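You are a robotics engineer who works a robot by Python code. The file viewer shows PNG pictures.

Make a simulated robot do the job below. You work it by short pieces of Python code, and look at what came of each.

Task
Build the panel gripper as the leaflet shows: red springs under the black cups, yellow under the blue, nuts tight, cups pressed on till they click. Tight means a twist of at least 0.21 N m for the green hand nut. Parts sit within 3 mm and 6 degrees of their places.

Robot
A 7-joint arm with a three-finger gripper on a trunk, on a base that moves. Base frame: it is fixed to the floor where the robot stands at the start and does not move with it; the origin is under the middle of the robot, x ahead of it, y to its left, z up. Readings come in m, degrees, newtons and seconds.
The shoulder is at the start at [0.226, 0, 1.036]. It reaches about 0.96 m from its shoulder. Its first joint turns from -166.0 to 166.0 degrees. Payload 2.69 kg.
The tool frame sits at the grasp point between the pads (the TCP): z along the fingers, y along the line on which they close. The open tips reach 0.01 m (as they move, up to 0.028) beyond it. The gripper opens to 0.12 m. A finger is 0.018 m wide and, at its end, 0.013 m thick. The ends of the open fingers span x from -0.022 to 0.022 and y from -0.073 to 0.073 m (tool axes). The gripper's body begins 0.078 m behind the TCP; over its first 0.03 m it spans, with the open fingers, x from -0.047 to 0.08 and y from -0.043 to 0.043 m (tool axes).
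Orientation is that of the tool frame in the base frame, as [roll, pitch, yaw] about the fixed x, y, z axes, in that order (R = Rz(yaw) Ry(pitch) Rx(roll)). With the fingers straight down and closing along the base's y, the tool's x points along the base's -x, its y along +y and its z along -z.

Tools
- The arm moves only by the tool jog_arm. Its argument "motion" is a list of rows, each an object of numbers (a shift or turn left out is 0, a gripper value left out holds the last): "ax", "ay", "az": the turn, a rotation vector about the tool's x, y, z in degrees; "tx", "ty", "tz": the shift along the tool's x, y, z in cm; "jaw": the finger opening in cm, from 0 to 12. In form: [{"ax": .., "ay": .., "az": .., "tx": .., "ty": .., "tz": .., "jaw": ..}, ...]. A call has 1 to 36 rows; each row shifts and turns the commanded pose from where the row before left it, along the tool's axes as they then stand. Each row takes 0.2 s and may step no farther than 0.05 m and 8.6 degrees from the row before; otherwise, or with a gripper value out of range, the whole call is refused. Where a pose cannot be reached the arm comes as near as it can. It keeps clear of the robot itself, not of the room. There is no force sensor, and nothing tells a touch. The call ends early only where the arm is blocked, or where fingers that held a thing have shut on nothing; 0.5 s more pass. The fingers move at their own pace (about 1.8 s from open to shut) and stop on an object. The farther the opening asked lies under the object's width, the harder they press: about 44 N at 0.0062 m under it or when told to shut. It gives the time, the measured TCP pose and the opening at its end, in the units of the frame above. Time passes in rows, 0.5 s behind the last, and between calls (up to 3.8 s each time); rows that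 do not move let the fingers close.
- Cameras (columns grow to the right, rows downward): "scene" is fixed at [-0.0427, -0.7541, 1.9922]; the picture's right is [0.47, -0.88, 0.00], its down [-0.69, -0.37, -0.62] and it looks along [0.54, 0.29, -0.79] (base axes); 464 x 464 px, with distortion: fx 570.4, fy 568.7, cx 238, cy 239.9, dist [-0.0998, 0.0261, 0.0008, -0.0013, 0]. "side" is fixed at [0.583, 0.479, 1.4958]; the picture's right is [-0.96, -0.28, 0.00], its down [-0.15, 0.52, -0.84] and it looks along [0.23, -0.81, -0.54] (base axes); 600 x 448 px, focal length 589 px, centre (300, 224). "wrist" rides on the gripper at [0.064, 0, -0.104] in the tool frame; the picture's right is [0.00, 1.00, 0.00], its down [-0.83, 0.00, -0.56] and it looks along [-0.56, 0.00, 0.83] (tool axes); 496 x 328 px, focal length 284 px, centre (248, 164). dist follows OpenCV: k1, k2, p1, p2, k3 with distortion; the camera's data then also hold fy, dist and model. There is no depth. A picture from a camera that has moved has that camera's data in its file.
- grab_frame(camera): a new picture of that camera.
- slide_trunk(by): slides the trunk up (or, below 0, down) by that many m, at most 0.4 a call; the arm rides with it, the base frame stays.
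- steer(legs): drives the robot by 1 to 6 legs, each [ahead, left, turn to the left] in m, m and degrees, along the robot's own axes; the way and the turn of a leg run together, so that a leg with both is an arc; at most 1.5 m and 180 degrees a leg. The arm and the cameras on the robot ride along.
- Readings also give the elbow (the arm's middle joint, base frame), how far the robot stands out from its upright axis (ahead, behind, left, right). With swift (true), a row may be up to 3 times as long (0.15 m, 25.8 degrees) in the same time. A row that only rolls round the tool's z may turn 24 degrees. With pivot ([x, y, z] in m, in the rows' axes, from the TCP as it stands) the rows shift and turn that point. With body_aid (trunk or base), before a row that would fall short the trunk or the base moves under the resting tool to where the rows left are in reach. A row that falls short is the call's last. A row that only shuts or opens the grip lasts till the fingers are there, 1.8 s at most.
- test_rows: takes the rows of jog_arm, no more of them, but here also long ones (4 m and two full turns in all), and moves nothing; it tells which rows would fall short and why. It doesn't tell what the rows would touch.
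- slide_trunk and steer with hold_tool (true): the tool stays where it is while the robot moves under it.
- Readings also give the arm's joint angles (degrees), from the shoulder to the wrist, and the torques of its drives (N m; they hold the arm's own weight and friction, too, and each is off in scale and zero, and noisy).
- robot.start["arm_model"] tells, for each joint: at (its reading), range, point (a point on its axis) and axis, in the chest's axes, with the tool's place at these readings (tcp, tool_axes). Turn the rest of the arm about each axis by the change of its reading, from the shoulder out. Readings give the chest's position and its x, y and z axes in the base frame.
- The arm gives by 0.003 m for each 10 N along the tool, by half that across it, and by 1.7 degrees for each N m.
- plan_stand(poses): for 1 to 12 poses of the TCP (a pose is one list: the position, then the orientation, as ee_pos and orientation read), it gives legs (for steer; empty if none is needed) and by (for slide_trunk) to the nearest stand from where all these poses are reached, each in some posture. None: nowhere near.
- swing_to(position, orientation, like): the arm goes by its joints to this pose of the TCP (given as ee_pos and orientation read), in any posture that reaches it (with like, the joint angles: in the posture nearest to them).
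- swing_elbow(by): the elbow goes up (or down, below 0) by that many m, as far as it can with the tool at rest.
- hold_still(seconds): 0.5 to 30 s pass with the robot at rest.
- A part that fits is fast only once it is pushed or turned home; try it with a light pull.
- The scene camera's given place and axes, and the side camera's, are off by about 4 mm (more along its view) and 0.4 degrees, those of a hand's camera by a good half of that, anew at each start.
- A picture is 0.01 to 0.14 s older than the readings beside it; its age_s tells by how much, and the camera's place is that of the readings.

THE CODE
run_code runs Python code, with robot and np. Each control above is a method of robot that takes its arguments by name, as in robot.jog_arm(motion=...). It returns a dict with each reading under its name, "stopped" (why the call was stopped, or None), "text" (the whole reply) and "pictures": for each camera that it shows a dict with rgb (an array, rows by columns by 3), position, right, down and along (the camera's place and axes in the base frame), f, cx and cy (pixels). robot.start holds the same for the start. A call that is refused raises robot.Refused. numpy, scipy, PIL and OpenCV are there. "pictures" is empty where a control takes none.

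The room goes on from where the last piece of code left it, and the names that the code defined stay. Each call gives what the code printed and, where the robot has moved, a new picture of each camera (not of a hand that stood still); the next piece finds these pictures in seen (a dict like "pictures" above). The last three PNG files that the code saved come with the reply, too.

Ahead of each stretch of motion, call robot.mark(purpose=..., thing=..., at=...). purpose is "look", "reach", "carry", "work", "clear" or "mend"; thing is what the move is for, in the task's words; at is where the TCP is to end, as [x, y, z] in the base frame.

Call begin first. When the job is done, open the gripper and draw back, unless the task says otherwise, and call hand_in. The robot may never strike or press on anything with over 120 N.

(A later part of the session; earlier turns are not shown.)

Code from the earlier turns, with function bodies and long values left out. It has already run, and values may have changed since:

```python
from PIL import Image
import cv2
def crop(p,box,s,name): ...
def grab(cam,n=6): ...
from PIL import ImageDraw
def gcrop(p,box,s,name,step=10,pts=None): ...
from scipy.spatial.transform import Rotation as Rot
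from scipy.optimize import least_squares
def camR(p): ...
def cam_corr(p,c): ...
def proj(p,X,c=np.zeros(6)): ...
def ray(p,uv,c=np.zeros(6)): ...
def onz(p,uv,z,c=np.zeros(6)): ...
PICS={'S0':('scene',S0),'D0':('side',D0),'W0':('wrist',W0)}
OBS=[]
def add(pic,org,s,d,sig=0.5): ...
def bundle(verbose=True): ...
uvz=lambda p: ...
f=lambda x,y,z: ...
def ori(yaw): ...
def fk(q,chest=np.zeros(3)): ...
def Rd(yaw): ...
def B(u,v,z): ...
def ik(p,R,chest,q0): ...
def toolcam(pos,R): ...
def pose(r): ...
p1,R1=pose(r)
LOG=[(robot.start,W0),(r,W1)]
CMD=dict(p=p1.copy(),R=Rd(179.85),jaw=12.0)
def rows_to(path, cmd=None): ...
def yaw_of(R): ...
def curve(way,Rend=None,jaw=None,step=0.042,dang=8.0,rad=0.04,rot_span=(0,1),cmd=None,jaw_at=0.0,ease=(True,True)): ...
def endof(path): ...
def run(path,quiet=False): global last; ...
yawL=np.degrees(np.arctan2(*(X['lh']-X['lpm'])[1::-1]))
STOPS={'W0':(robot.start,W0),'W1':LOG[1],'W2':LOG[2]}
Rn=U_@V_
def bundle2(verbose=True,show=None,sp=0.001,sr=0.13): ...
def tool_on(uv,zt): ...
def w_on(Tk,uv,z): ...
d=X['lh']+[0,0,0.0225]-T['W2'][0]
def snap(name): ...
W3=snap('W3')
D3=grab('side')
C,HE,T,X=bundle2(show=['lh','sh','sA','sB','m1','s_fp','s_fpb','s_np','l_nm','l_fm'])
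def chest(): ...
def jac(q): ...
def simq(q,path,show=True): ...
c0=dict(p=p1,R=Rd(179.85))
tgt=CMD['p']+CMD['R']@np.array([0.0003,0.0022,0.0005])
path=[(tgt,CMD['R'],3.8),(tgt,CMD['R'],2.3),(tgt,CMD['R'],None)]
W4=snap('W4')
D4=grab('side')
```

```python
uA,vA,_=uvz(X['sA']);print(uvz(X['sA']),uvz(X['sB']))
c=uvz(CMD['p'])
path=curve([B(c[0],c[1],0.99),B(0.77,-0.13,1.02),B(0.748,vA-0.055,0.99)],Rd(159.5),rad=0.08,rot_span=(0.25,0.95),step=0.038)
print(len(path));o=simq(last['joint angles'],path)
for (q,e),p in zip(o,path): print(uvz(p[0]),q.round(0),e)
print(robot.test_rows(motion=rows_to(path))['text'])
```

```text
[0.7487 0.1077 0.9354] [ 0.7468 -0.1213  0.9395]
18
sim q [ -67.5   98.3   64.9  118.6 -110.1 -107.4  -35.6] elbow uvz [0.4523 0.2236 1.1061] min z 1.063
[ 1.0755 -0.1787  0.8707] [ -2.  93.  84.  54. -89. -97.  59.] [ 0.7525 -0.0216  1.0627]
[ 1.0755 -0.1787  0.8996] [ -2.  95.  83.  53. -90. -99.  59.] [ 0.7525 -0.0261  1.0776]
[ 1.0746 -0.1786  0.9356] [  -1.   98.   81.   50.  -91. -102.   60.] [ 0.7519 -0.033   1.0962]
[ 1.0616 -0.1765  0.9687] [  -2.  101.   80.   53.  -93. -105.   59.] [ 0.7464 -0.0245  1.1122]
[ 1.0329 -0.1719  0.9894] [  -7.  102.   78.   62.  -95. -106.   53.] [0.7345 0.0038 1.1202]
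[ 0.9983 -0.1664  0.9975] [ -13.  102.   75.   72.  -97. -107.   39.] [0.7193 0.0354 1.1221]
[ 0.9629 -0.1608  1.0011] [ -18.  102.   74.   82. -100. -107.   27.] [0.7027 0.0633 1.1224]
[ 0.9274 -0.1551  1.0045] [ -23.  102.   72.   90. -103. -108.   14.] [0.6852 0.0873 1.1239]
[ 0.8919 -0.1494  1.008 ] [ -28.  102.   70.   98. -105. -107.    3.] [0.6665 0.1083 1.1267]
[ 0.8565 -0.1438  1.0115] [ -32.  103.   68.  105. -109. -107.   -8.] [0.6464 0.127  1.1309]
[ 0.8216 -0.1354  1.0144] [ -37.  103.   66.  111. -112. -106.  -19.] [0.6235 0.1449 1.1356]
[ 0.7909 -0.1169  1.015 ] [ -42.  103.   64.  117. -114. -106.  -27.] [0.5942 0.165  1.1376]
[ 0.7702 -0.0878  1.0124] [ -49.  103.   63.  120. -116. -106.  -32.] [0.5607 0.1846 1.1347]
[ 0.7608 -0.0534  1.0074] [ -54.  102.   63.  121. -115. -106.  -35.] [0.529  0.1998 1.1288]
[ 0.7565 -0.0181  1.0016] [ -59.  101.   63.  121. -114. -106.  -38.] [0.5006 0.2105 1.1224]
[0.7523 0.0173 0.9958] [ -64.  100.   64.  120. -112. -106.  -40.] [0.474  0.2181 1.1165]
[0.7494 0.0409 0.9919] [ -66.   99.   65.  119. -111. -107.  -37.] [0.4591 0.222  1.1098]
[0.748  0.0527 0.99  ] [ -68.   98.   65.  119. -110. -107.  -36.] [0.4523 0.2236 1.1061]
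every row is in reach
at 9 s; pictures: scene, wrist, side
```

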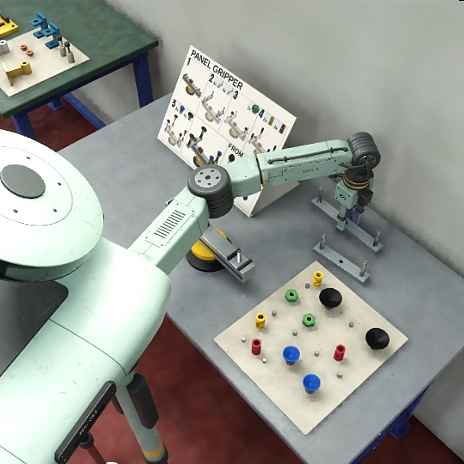

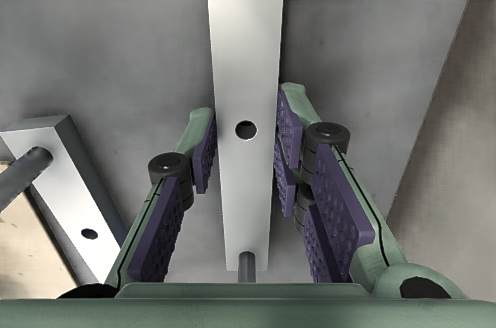

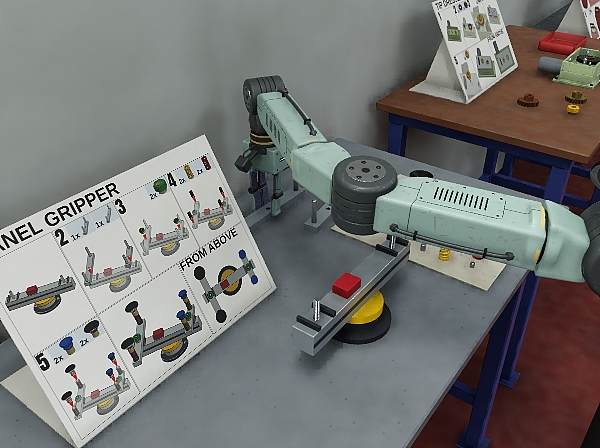

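```python
robot.mark(purpose='carry',thing='long cross bar',at=[float(X['sA'][0]),float(X['sA'][1]),0.936])
path=[(CMD['p']+[0,0,0.004],CMD['R'],None)]+path
r=run(path)
W5=snap('W5');D5=grab('side')
gcrop(W5,(200,20,440,180),5,'a.png');gcrop(D5,(230,180,450,370),5,'b.png');gcrop(W5,(0,20,240,180),5,'c.png')
print(last['elbow'],uvz(np.array(last['elbow'])))
```

```text
stopped None | cmd [ 0.7193 -0.212   0.99  ] 159.5 | read [0.7209, -0.2121, 0.9892] [-179.8, 0.1, 159.4] open 0.0299
  q [-70.3, 104.6, 67.9, 118.3, -113.9, -101.4, -33.0] tau [1.71, 14.09, -9.71, -3.83, 0.11, -0.27, -0.08]
[0.4871, 0.0507, 1.1361] [0.4387 0.2177 1.1361]
at 13 s; pictures: scene, wrist, side, a.png, b.png, c.png
```

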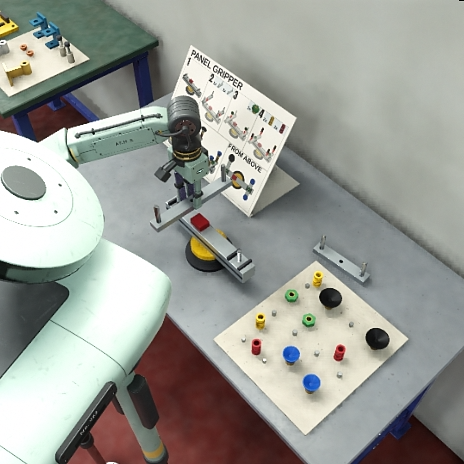

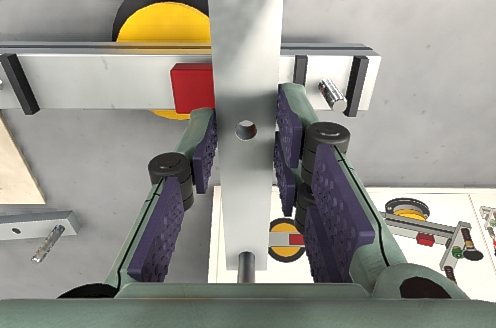

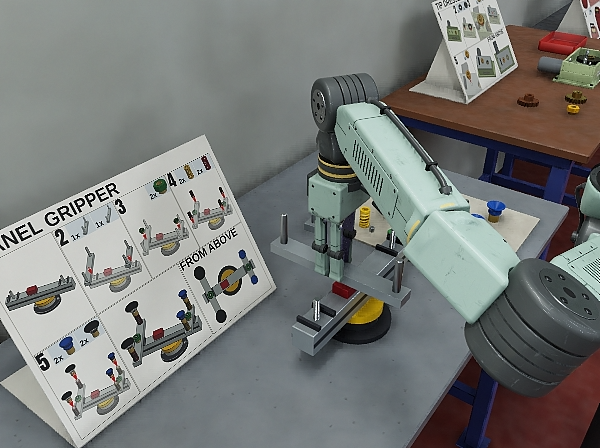

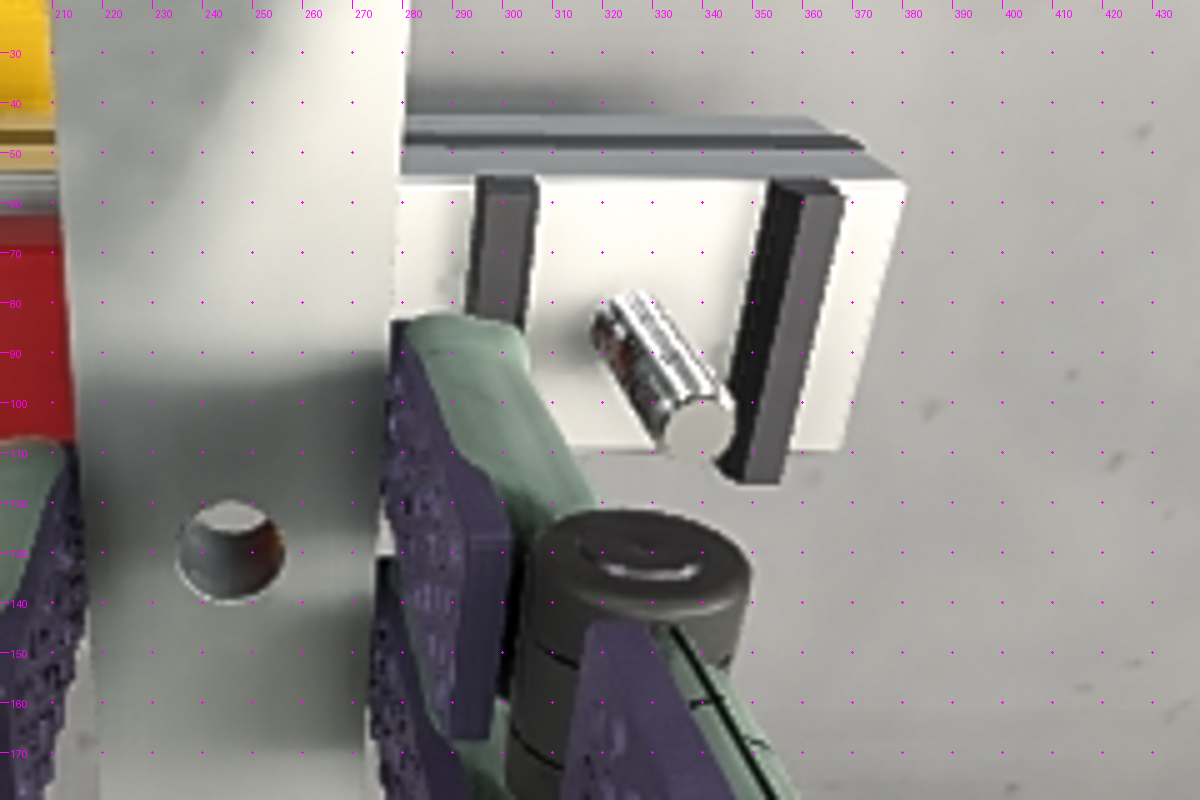

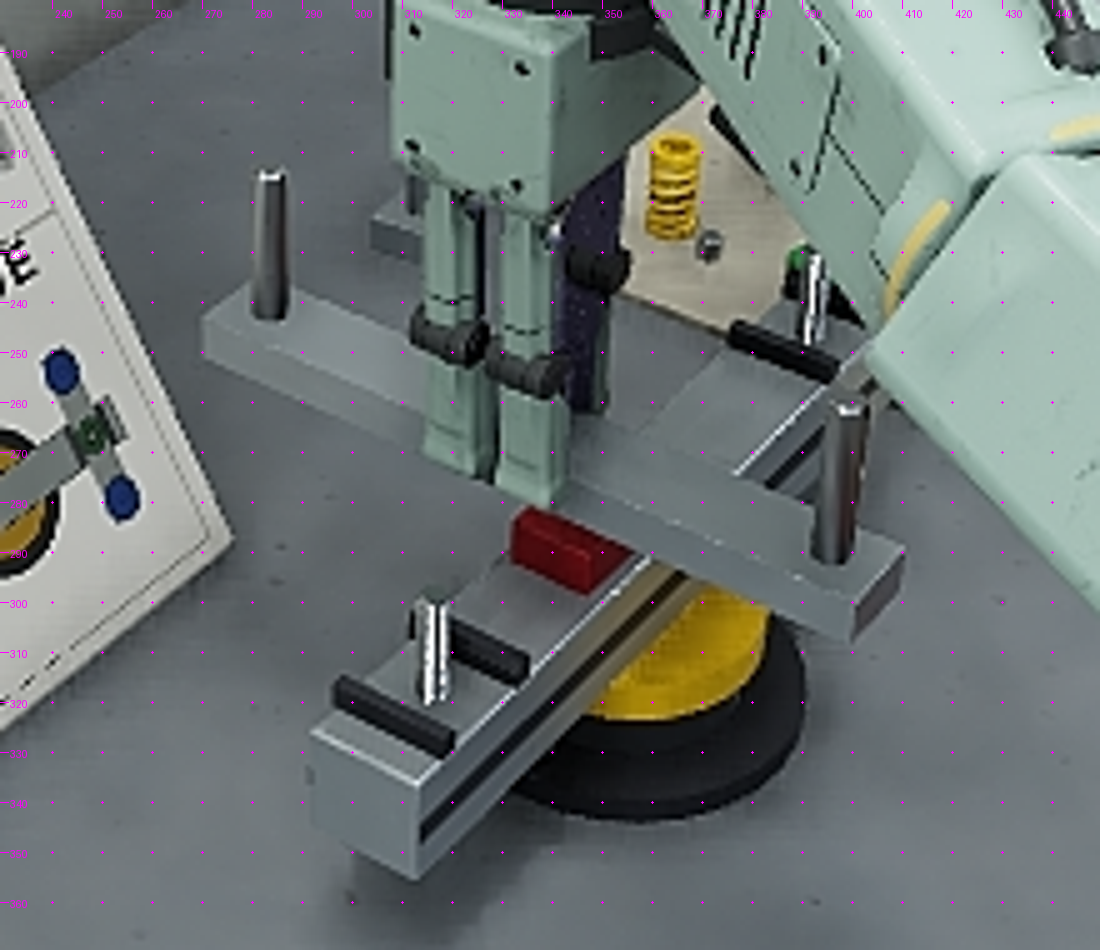

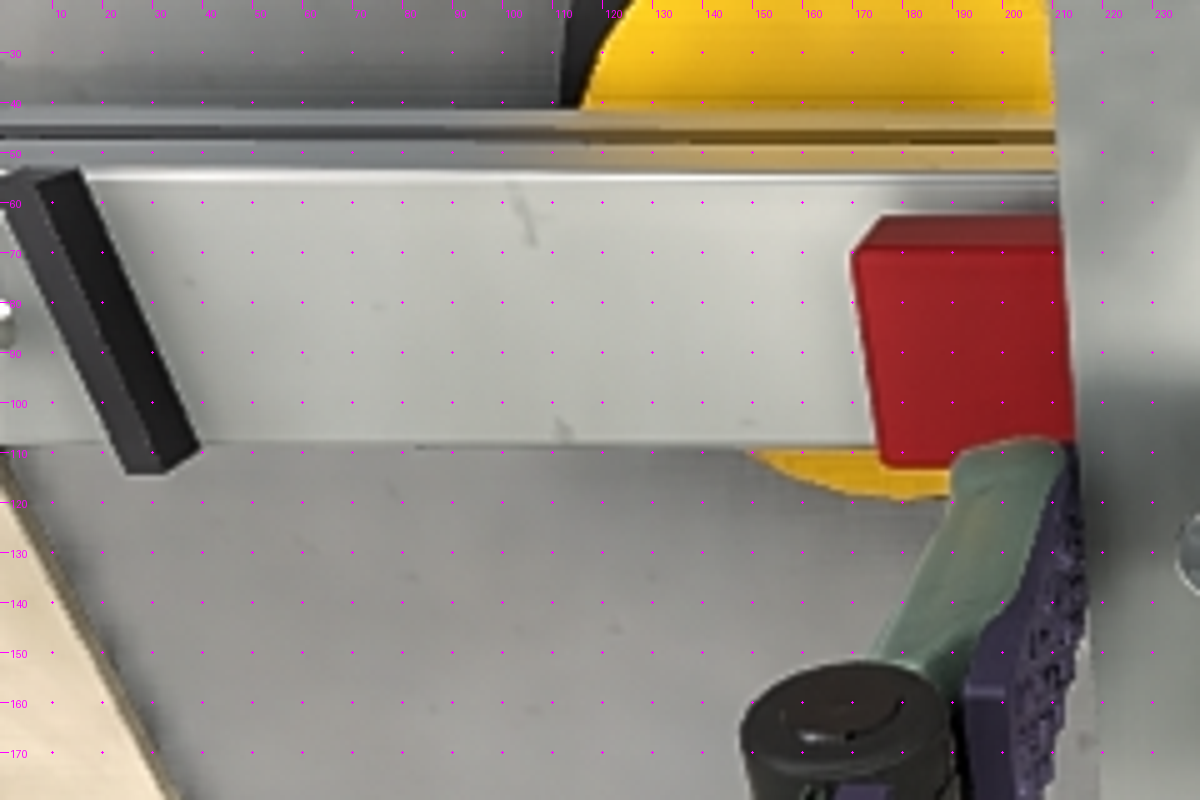

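```python
def blob(p,uv,rad,dark=True):
    g=p['rgb'].astype(float).mean(2);u0,v0=int(uv[0]),int(uv[1])
    x0=max(0,u0-rad);sub=g[v0-rad:v0+rad+1,x0:u0+rad+1]
    bg=np.median(np.r_[sub[0],sub[-1],sub[:,0],sub[:,-1]]);w=(bg-sub) if dark else (sub-bg)
    w=np.clip((w/w.max()-0.25)/0.4,0,1);yy,xx=np.mgrid[:sub.shape[0],:sub.shape[1]]
    return np.array([x0+(w*xx).sum()/w.sum()+.5,v0-rad+(w*yy).sum()/w.sum()+.5])
add('W5',(200,20),5,dict(sA=(699,431),c_np=(908,180),c_fp=(841,451)))
add('D0',(280,215),8,dict(c_fp=(97,889)))
add('W5',(0,20),5,dict(rb_nm=(851,251),rb_fm=(879,468)))
q=blob(W5,(16,231),7);print(q);add('W5',(0,0),1,dict(sh=q))
add('W4',(150,60),5,dict(lh=(481,351),l_nm=(384,1054),l_fm=(586,1054)));add('W4',(0,0),1,dict(sh=blob(W4,(89,234),10)))
C,HE,T,X=bundle2(show=['lh','sh','sA','sB','m1','c_np','c_fp','rb_nm','rb_fm'])
def wproj(k,P): return proj(HE,(np.asarray(P)-T[k][0])@T[k][1])
def intool(k,P): return (np.asarray(P)-T[k][0])@T[k][1]
print('stud in tool',intool('W5',X['sA']),'true pose',T['W5'][0],Rot.from_matrix(T['W5'][1]).as_euler('xyz',degrees=True))
zb=(X['c_np'][2]+X['c_fp'][2])/2
f=lambda x,y,z,o=(200,20):uvz(w_on(T['W5'],(o[0]+x/5,o[1]+y/5),z))
print('near edge',f(100,174,zb,(0,20)),f(700,177,zb),'far edge',f(250,443,zb,(0,20)),f(620,450,zb))
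print('rib outer base near',f(767,178,zb),'top',[f(806,192,zb+h) for h in (.006,.007,.008)],f(845,193,zb+.007),f(778,485,zb+.007),f(743,484,zb+.007))
print('rib inner top',f(487,188,zb+.007),f(538,188,zb+.007))
print('stud',uvz(X['sA']),'base',f(624,322,zb),'B rib',f(80,168,zb,(0,20)),f(201,447,zb,(0,20)))
print('hole in tool',tool_on((200+230/5,20+552/5),0.0217))
gcrop(W5,(0,170,100,280),8,'a.png',pts=wproj('W5',[X[k] for k in ['m1','sh','spp','s_np','s_fp']]))
gcrop(W5,(285,45,390,125),10,'b.png')
```

```text
[ 16.3237 230.8391]
HE [  67.2502    0.5801 -107.429 ] [-0.3782  0.1225 -0.0784] sd [0.38 0.33 0.53] [0.13 0.11 0.09] fing [0.0489 0.1644 0.0384 0.0516] rms 0.48
W0 true-read [-1.1 -0.3  0.8] [-0.02 -0.04  0.05] true-cam [ 1.39 -0.2  -0.28 -0.03 -0.01 -0.06]
W1 true-read [-0.5 -0.2 -0.1] [ 0.02 -0.01  0.06] true-cam [ 0.24  0.26 -0.18  0.02  0.07 -0.06]
W2 true-read [-0.8 -1.2 -0.5] [-0.07 -0.   -0.05] true-cam [ 0.09  0.99 -0.15  0.06 -0.    0.04]
W3 true-read [-0.1 -0.6 -0.6] [ 0.1  -0.04 -0.01] true-cam [ 0.97  1.68  0.87 -0.11  0.01  0.01]
W4 true-read [-0.4 -0.1  0. ] [ 0.02  0.   -0.01] true-cam [ 0.23 -0.22  0.32  0.    0.01  0.01]
W5 true-read [-0.4  0.2  0.3] [-0.   -0.02  0.06] true-cam [ 0.9  -0.33 -0.51 -0.   -0.02  0.01]
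c_fp [ 0.7684 -0.1344  0.9011] [1.  0.8 1.3] {'D0': 0.3, 'W5': 0.1}
c_np [ 0.7323 -0.1213  0.9011] [0.9 0.8 1.3] {'S0': 0.7, 'D0': 0.3, 'W5': 0.1}
lh [ 0.9442 -0.543   0.8346] [0.5 0.7 1.4] {'S0': 0.2, 'D0': 0.1, 'W1': 0.1, 'W2': 0.3, 'W3': 0.1, 'W4': 0.2}
m1 [ 0.7999 -0.5191  0.8243] [1.1 0.9 1.4] {'S0': 0.3, 'D0': 0.3, 'W0': 0.2, 'W1': 0.1}
rb_fm [ 0.7153 -0.261   0.9199] [0.8 0.8 1.5] {'S0': 0.4, 'D0': 0.4, 'W5': 0.1}
rb_nm [ 0.6887 -0.2507  0.9191] [0.7 0.7 1.2] {'S0': 0.3, 'D0': 0.2, 'W0': 0.1, 'W5': 0.1}
sA [ 0.7397 -0.1596  0.9363] [0.9 0.7 1.4] {'S0': 0.6, 'D0': 0.8, 'W5': 0.3}
sB [ 0.6574 -0.3745  0.9394] [1.  0.9 1.2] {'S0': 1.0, 'D0': 0.1, 'W0': 0.5}
sh [ 0.8195 -0.5786  0.8341] [0.7 0.6 1. ] {'S0': 0.1, 'D0': 0.3, 'W0': 0.3, 'W1': 0.3, 'W2': 0.2, 'W3': 0.1, 'W4': 0.2, 'W5': 0.2}
stud in tool [0.0004 0.0558 0.053 ] true pose [ 0.7205 -0.2119  0.9895] [-179.8058    0.124   159.4601]
near edge [ 0.728  -0.097   0.9011] [0.7281 0.1146 0.9011] far edge [ 0.766  -0.092   0.9011] [0.7668 0.1099 0.9011]
rib outer base near [0.7282 0.1235 0.9011] top [array([0.7285, 0.1268, 0.9071]), array([0.7283, 0.1264, 0.9081]), array([0.728 , 0.126 , 0.9091])] [0.7284 0.1314 0.9081] [0.7691 0.1315 0.9081] [0.769  0.1264 0.9081]
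rib inner top [0.7278 0.0855 0.9081] [0.7278 0.092  0.9081]
stud [0.7489 0.1089 0.9363] base [0.7476 0.1076 0.9011] B rib [ 0.7273 -0.0993  0.9011] [ 0.7667 -0.0995  0.9011]
hole in tool [ 0.0002 -0.0002  0.0217]
at 13 s; pictures: a.png, b.png
```

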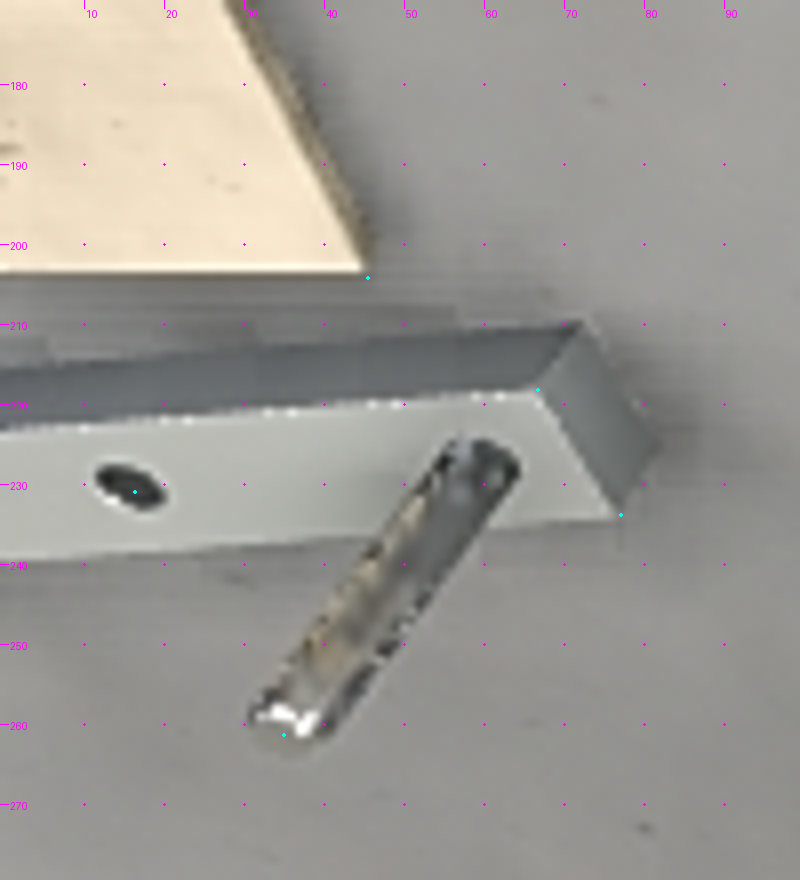

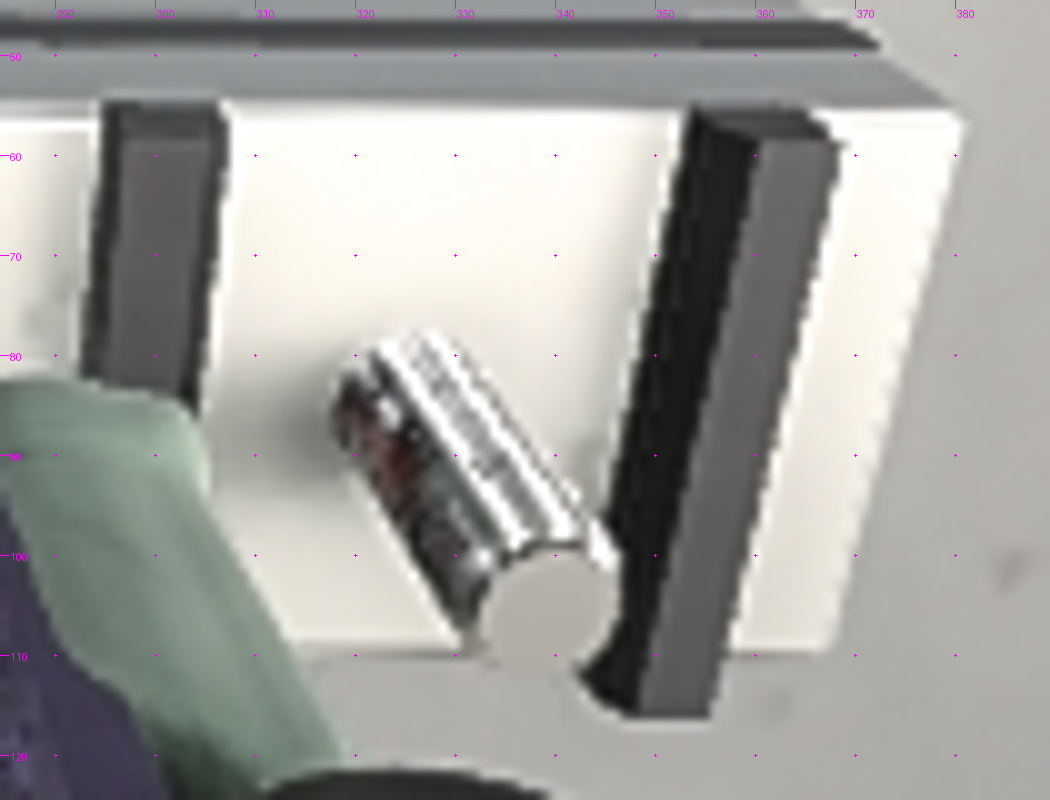

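```python
def gcrop(p,box,s,name,step=10,pts=None,lines=None,grid=True,gain=1.0):
    a=p['rgb'] if isinstance(p,dict) else p
    if gain!=1: a=(255*(a/255.)**(1/gain)).astype(np.uint8)
    im=Image.fromarray(a).crop(box)
    im=im.resize((int(im.width*s),int(im.height*s)),Image.BICUBIC)
    d=ImageDraw.Draw(im)
    for u in range((box[0]//step+1)*step,box[2],step):
        x=(u-box[0])*s; d.line([(x,0),(x,8)],fill=(255,0,255)); d.text((x+2,8),str(u),fill=(255,0,255))
    for v in range((box[1]//step+1)*step,box[3],step):
        y=(v-box[1])*s; d.line([(0,y),(8,y)],fill=(255,0,255)); d.text((10,y-4),str(v),fill=(255,0,255))
    if pts is not None:
        for q in np.reshape(pts,(-1,2)):
            x=(q[0]-box[0])*s;y=(q[1]-box[1])*s
            d.ellipse([x-1.5,y-1.5,x+1.5,y+1.5],fill=(0,255,255))
    im.save(name)
def circ(c,rad,n=24):
    a=np.linspace(0,2*np.pi,n,endpoint=False);return np.asarray(c)+rad*np.stack([np.cos(a),np.sin(a),0*a],1)
SA=B(0.7482,0.1083,0.938)
hole_w=T['W5'][0]+T['W5'][1]@np.array([0.0002,-0.0002,0.0347])
d=SA+[0,0,0.004]-hole_w;print(d)
tgt=CMD['p']+d
path=curve([tgt+[0,0,0.008],tgt],Rd(159.55),step=0.02,rad=0.015)
r=run(path)
W6=snap('W6');D6=grab('side');S6=grab('scene')
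gcrop(W6,(70,30,350,170),5,'a.png');gcrop(D6,(270,260,360,350),10,'b.png');gcrop(S6,(145,160,225,230),12,'c.png')
```

```text
[ 0.0186  0.0522 -0.0128]
stopped None | cmd [ 0.7379 -0.1598  0.9772] 159.55 | read [0.7375, -0.1593, 0.9783] [-179.8, 0.2, 159.3] open 0.0299
  q [-75.4, 105.2, 71.9, 114.8, -111.7, -99.1, -23.2] tau [0.62, 13.51, -9.13, -2.85, 0.13, -0.42, -0.09]
at 15 s; pictures: scene, wrist, side, a.png, b.png, c.png
```

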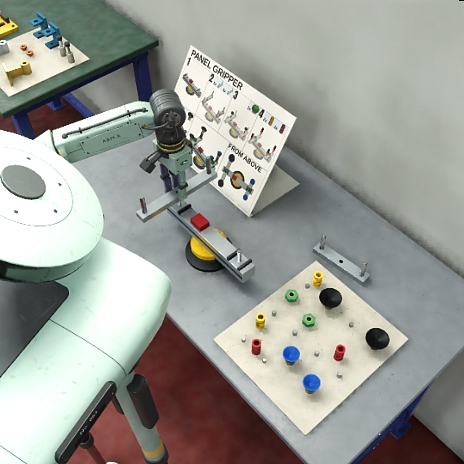

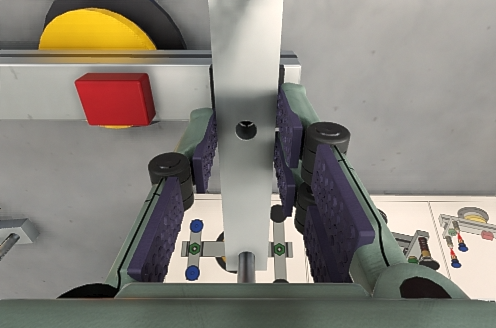

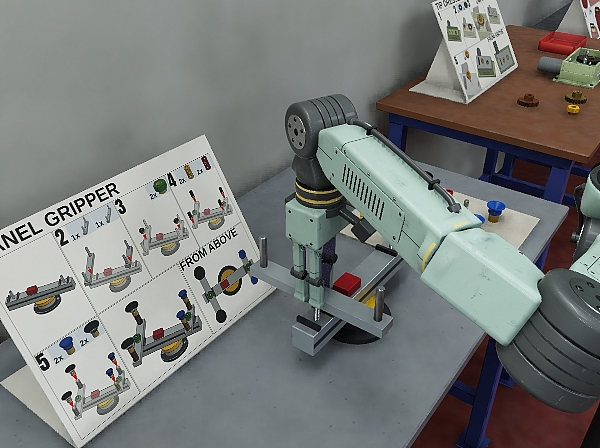

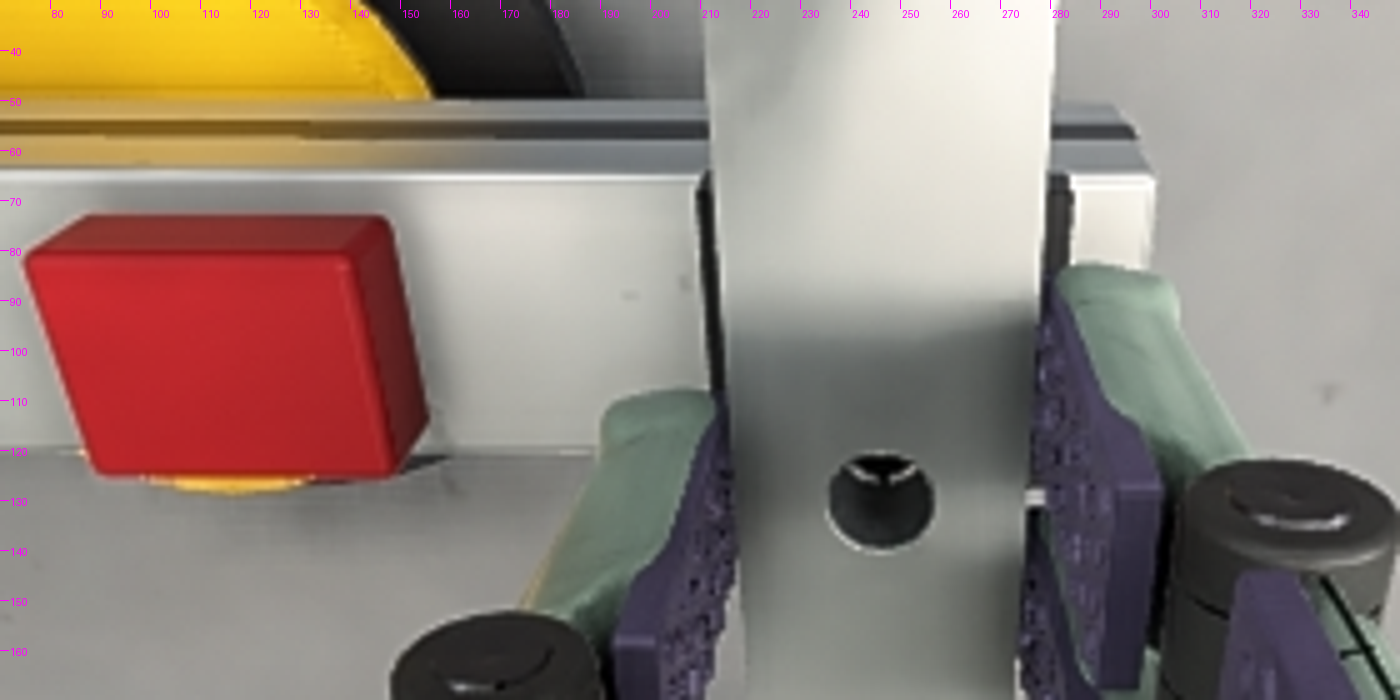

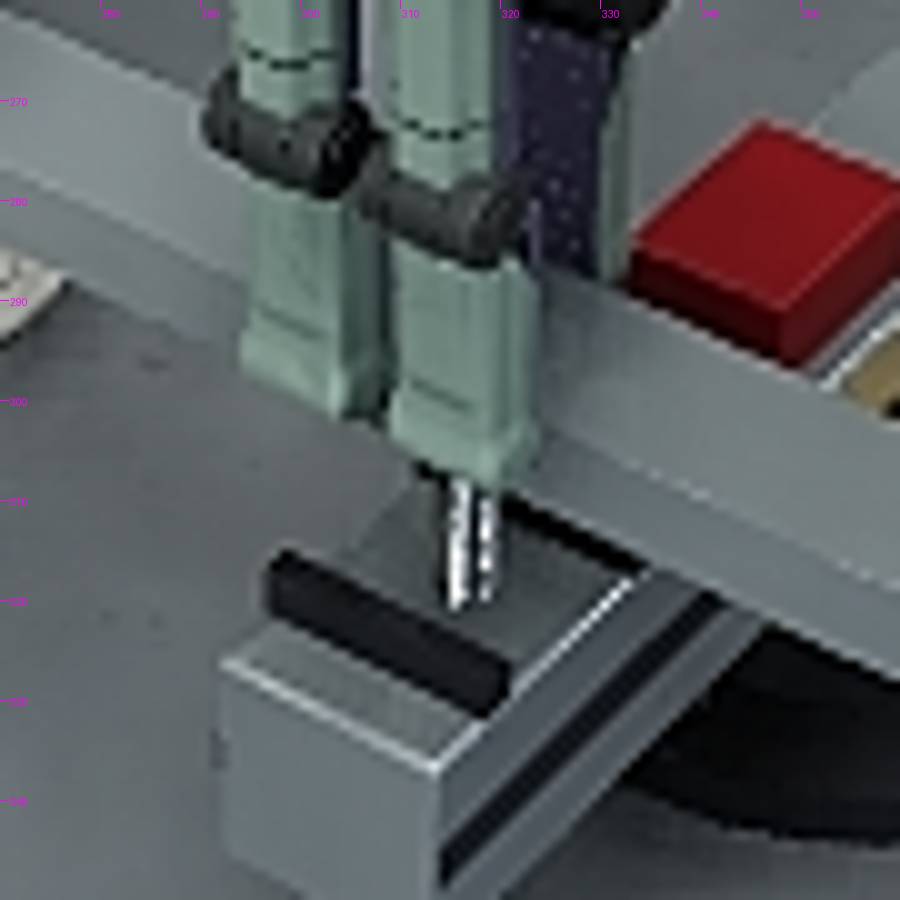

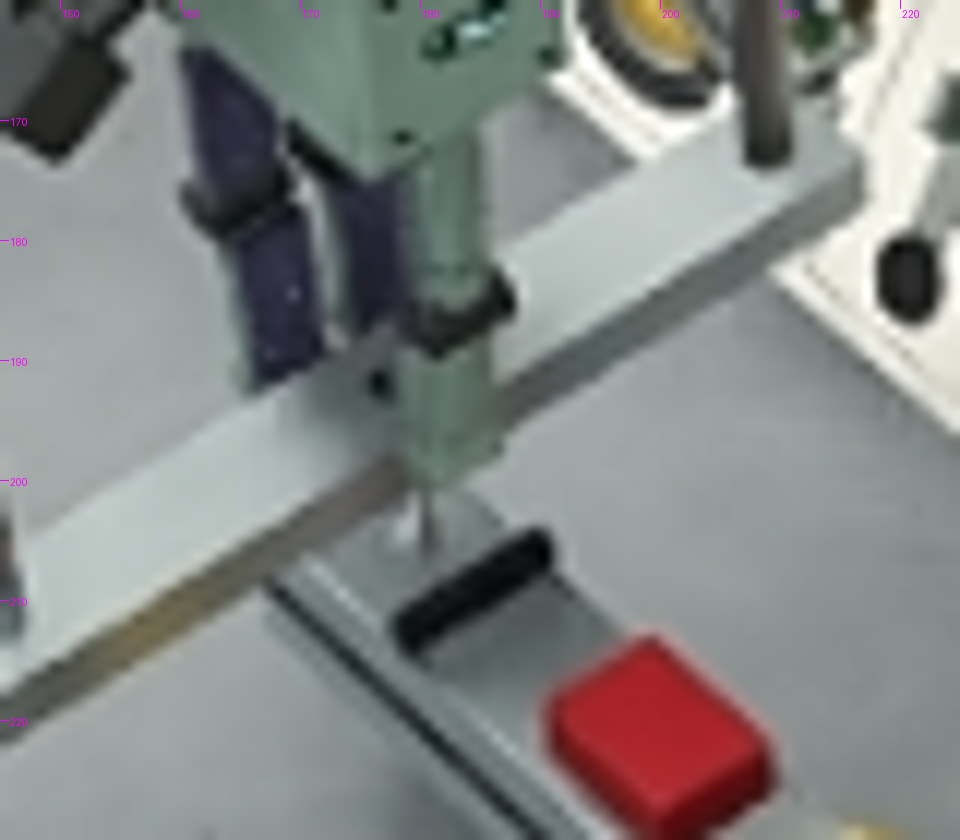

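```python
add('W6',(70,30),5,dict(rb_nm=(23,254),rb_fm=(92,477),rb_np=(352,254),rb_fp=(394,479),c_np=(1155,175)))
C,HE,T,X=bundle2(False)
print('true pose',T['W6'][0],Rot.from_matrix(T['W6'][1]).as_euler('xyz',degrees=True))
print('stud in tool',intool('W6',SA),intool('W6',X['sA']),uvz(X['sA']),X['c_np'])
zb=0.9011
a=w_on(T['W6'],(209.4,70),zb+.007);b=w_on(T['W6'],(284.8,70),zb+.007);print(uvz(a),uvz(b))
print(uvz(w_on(T['W6'],(190,30+174/5),zb)),uvz(w_on(T['W6'],(180,30+454/5),zb)))
print('hole bottom',uvz(T['W6'][0]+T['W6'][1]@np.array([0.0002,-0.0002,0.0347])))
print('hole px',blob(W6,(246,130),14),blob(W4,(246,130),14))
```

```text
true pose [ 0.7369 -0.1595  0.9782] [-179.808     0.2692  159.3178]
stud in tool [-0.0018  0.0004  0.0402] [-0.0026  0.0011  0.0418] [0.7489 0.109  0.9364] [ 0.7324 -0.1212  0.9012]
[0.7297 0.085  0.9081] [0.7297 0.1314 0.9081]
[0.7284 0.0719 0.9011] [0.7675 0.0602 0.9011]
hole bottom [0.7461 0.1077 0.9435]
hole px [246.4561 130.3303] [245.8546 129.9782]
at 15 s; pictures: none, as the robot has not moved
```

```python
tgt=CMD['p']+B(0.0021,0.0005,-0.004)
r=run([(tgt,CMD['R'],None)])
W7=snap('W7')
def track(pa,pb,uv,guess=None,w=9,search=10):
    ga=pa['rgb'].astype(np.float32).mean(2);gb=pb['rgb'].astype(np.float32).mean(2)
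    guess=uv if guess is None else guess
    t=cv2.getRectSubPix(ga,(2*w+1,2*w+1),(float(uv[0])-.5,float(uv[1])-.5));s=cv2.getRectSubPix(gb,(2*(w+search)+1,)*2,(float(guess[0])-.5,float(guess[1])-.5))
    k=6;t=cv2.resize(t,None,fx=k,fy=k,interpolation=cv2.INTER_CUBIC);s=cv2.resize(s,None,fx=k,fy=k,interpolation=cv2.INTER_CUBIC)
    m=cv2.matchTemplate(s,t,cv2.TM_CCOEFF_NORMED);_,mx,_,loc=cv2.minMaxLoc(m)
    return np.array(guess)+np.array(loc)/k-search,mx
def carry_obs(a,b,minq=0.9):
    for o in [o for o in OBS if o[0]==a]:
        q,m=track(PICS[a][1],PICS[b][1],o[2])
        if m>minq: OBS.append((b,o[1],q,o[3]))
        print(o[1],(q-o[2]).round(2),round(m,3),end='; ')
    print()
def locate(k,ref=None,sp=0.001,sr=0.13):
    # pose of one stop from its reading, camera data and known points
    rr,w=STOPS[k];p,R=pose(rr);oo=[o for o in OBS if o[0]==k and o[1] in X]
    g=[(T[j][1].T@(STOPS[j][1]['position']-T[j][0]),Rot.from_matrix(Rn.T@T[j][1].T@camR(STOPS[j][1])).as_rotvec()) for j in T]
    gt=np.mean([a for a,b in g],0);gR=Rn@Rot.from_rotvec(np.mean([b for a,b in g],0)).as_matrix()
    def f(x):
        P=p+x[:3]*sp;Q=Rot.from_rotvec(np.radians(x[3:]*sr)).as_matrix()@R
        e=[x,(P+Q@gt-w['position'])/sp,np.degrees(Rot.from_matrix(Q@gR@camR(w).T).as_rotvec())/sr]
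        e+=[(proj(HE,(X[o[1]]-P)@Q)-o[2])/o[3] for o in oo]
        return np.concatenate(e)
    x=least_squares(f,np.zeros(6)).x
    T[k]=(p+x[:3]*sp,Rot.from_rotvec(np.radians(x[3:]*sr)).as_matrix()@R)
    print(k,'pose uvz',uvz(T[k][0]),Rot.from_matrix(T[k][1]).as_euler('xyz',degrees=True).round(2),'minus cmd',(uvz(T[k][0]-CMD['p'])*1000).round(1))
carry_obs('W6','W7');locate('W7')
print('hole bottom',uvz(T['W7'][0]+T['W7'][1]@np.array([0.0002,-0.0002,0.0347])),'hole px',blob(W7,(246,130),14))
gcrop(W7,(190,50,310,150),8,'a.png')
```

```text
stopped None | cmd [ 0.74   -0.1601  0.9732] 159.55 | read [0.7385, -0.1611, 0.9736] [-179.9, 0.0, 159.5] open 0.0299
  q [-75.0, 104.9, 72.5, 114.8, -111.2, -99.0, -23.4] tau [1.88, 13.85, -9.77, -3.19, 0.26, 0.27, -0.15]
rb_nm [-6.33  0.17] 0.998; rb_fm [-5.5   1.67] 0.979; rb_np [-3.83  0.  ] 0.981; rb_fp [-3.67  1.33] 0.986; c_np [0.5 0. ] 0.997; 
W7 pose uvz [0.7479 0.1084 0.9732] [-179.91   -0.02  159.43] minus cmd [-1.4 -0.2  0. ]
hole bottom [0.7477 0.1081 0.9385] hole px [246.2621 129.9992]
at 15 s; pictures: scene, wrist, side, a.png
```

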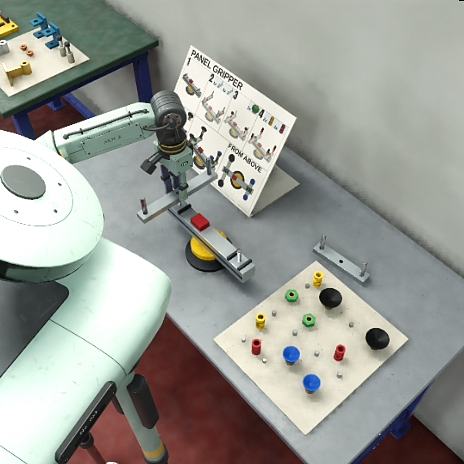

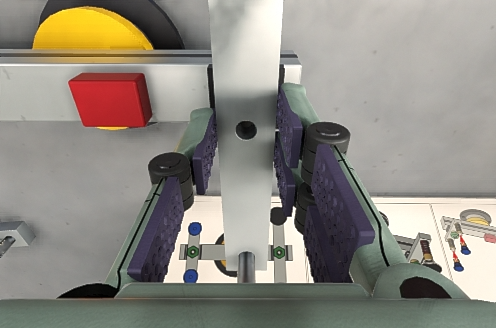

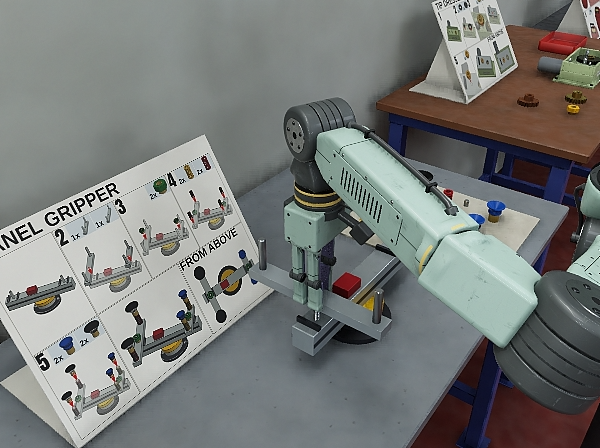

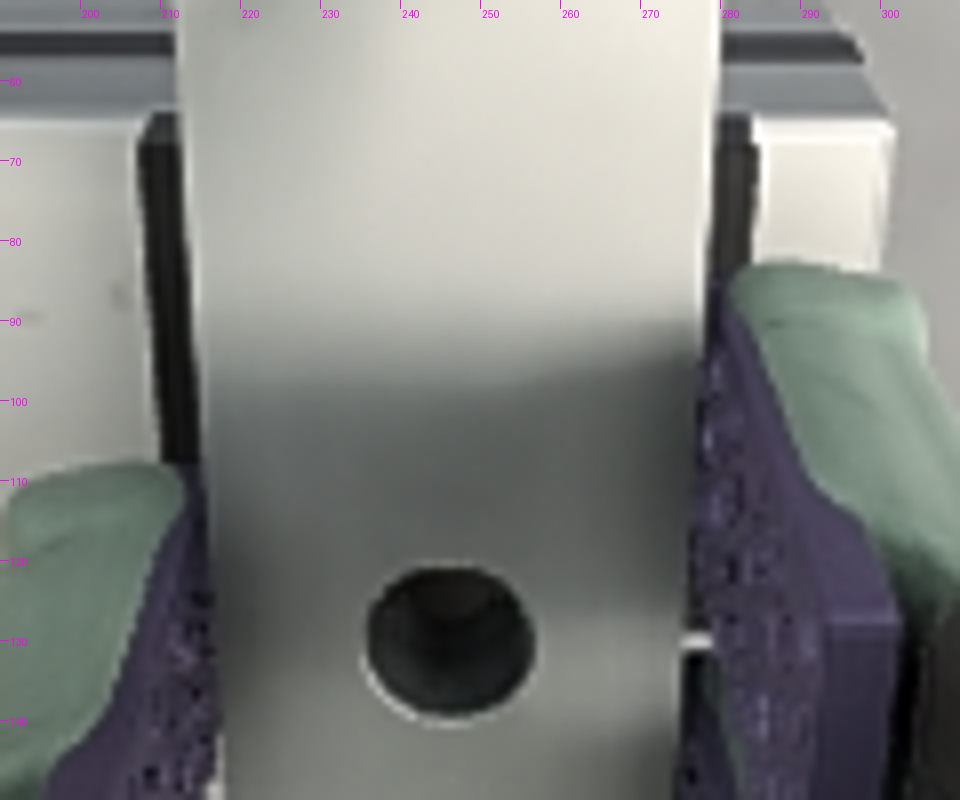

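```python
tgt=CMD['p']+B(0.0006,0.0001,-0.009)
r=run([(CMD['p']+B(0.0006,0.0001,-0.003),CMD['R'],None),(CMD['p']+B(0.0006,0.0001,-0.006),CMD['R'],None),(tgt,CMD['R'],None)])
W8=snap('W8')
def carry_obs(a,b,minq=0.9,names=None):
    pb=pose(STOPS[b][0])
    for o in [o for o in OBS if o[0]==a and o[1] in X and (names is None or o[1] in names)]:
        g=proj(HE,(X[o[1]]-pb[0])@pb[1])
        q,m=track(PICS[a][1],PICS[b][1],o[2],g,w=7,search=6)
        if m>minq: OBS.append((b,o[1],q,o[3]))
        print(o[1],(q-g).round(2),round(m,3),end='; ')
    print()
carry_obs('W7','W8');locate('W8')
print('hole bottom',uvz(T['W8'][0]+T['W8'][1]@np.array([0.0002,-0.0002,0.0347])),'hole px',blob(W8,(246,130),14))
gcrop(W8,(190,50,310,150),8,'a.png')
```

```text
stopped None | cmd [ 0.7406 -0.1602  0.9642] 159.55 | read [0.7392, -0.1598, 0.965] [-179.9, -0.1, 159.6] open 0.0299
  q [-74.9, 104.3, 73.4, 115.2, -110.4, -98.6, -23.6] tau [2.5, 13.91, -10.49, -4.15, 0.75, 0.87, -0.07]
rb_nm [1.   1.17] 0.994; rb_fm [0.67 1.17] 0.977; rb_np [1.5  0.33] 0.965; rb_fp [ 1.17 -0.17] 0.95; c_np [0.17 0.67] 0.99; 
W8 pose uvz [0.748  0.1081 0.9652] [-179.91   -0.11  159.55] minus cmd [-1.9 -0.5  1. ]
hole bottom [0.7478 0.1079 0.9305] hole px [246.7002 131.9077]
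at 16 s; pictures: scene, wrist, side, a.png
```

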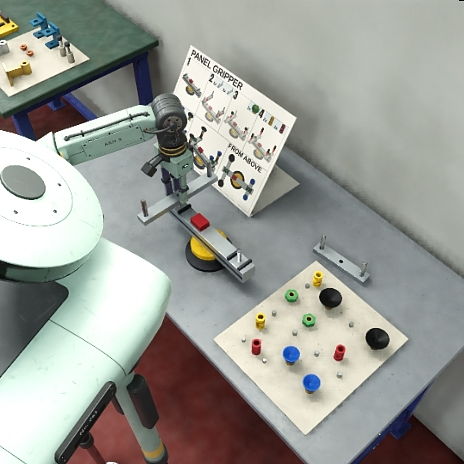

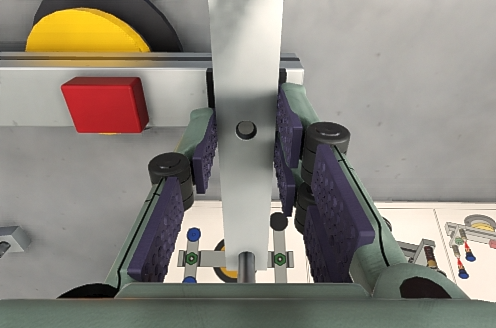

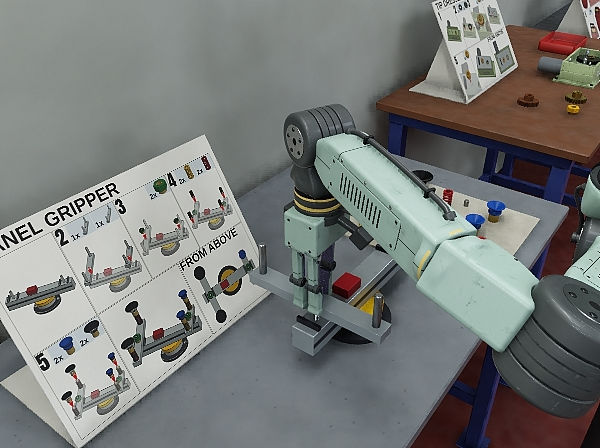

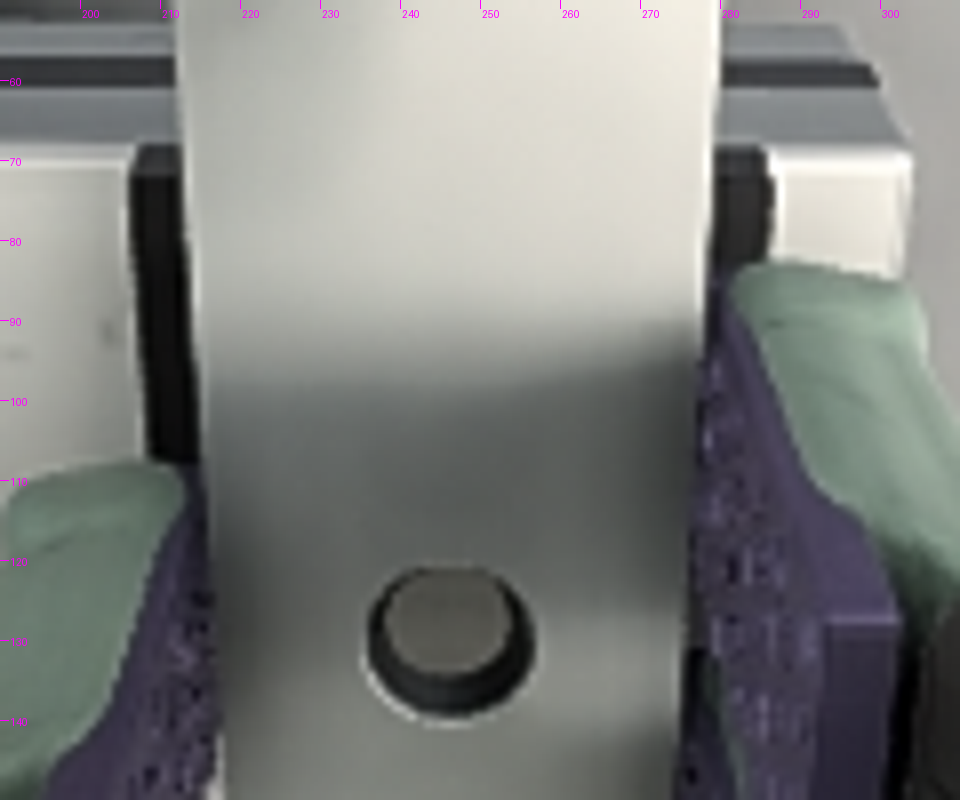

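```python
def force(r,ref=None):
    q=r['joint angles'];J=jac(q);tau=np.array(r['joint torques'])
    Jp=J[:3]+np.cross(J[3:].T,[0,0,-0.028]).T
    d=tau[4:6]-np.array([0.1,-0.25])
    F=-np.linalg.solve(Jp[:2,4:6].T,d);s='side force on tool (u,v) '+str(uvz(np.r_[F,0])[:2].round(1))+' twist %.2f'%(tau[6]+0.1)
    if ref is not None:
        dd=tau-np.array(ref['joint torques']);w=np.array([1,1,1,1.5,5,5,0])
        F3=-np.linalg.lstsq(Jp.T*w[:,None],dd*w,rcond=None)[0];s+=' | change of force (u,v,z) '+str(uvz(F3).round(1))
    print(s)
for rr,w in LOG[-4:]: force(rr,LOG[-3][0])
```

```text
side force on tool (u,v) [ 0.  -0.1] twist 0.02 | change of force (u,v,z) [-0.6  0.4 -3. ]
side force on tool (u,v) [ 0.5 -0.4] twist 0.01 | change of force (u,v,z) [ 0.  0. -0.]
side force on tool (u,v) [-2.1  0.2] twist -0.05 | change of force (u,v,z) [-2.6  0.6 -0.9]
side force on tool (u,v) [-4.9 -0.6] twist 0.03 | change of force (u,v,z) [-5.6 -0.2 -1.9]
at 16 s; pictures: none, as the robot has not moved
```

```python
a=CMD['p']+B(-0.001,0,-0.004);tgt=a.copy();tgt[2]=0.9365
r=run([(a,CMD['R'],None)]+curve([tgt],step=0.008,cmd=dict(p=a,R=CMD['R']),ease=(False,True)))
force(r,LOG[-4][0])
W9=snap('W9');D9=grab('side');carry_obs('W8','W9');locate('W9')
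gcrop(W9,(170,60,330,190),7,'a.png');gcrop(D9,(245,255,400,385),7,'b.png')
```

```text
stopped None | cmd [ 0.7397 -0.1599  0.9365] 159.55 | read [0.7381, -0.1587, 0.9403] [-180.0, 0.0, 159.6] open 0.0299
  q [-75.2, 102.8, 75.9, 116.9, -107.9, -96.5, -24.0] tau [1.93, 11.6, -7.59, -2.36, 0.83, 1.21, -0.15]
side force on tool (u,v) [-6.2 -0.3] twist -0.05 | change of force (u,v,z) [-6.6  0.2  8.8]
rb_nm [ 2.5 -2.5] 0.994; rb_fm [ 2.   -2.17] 0.979; rb_np [ 2.67 -2.83] 0.965; rb_fp [ 2.17 -3.5 ] 0.89; c_np [ 1.33 -3.  ] 0.978; 
W9 pose uvz [0.7481 0.1081 0.9413] [179.93  -0.06 159.54] minus cmd [-0.8 -0.5  4.8]
at 17 s; pictures: scene, wrist, side, a.png, b.png
```

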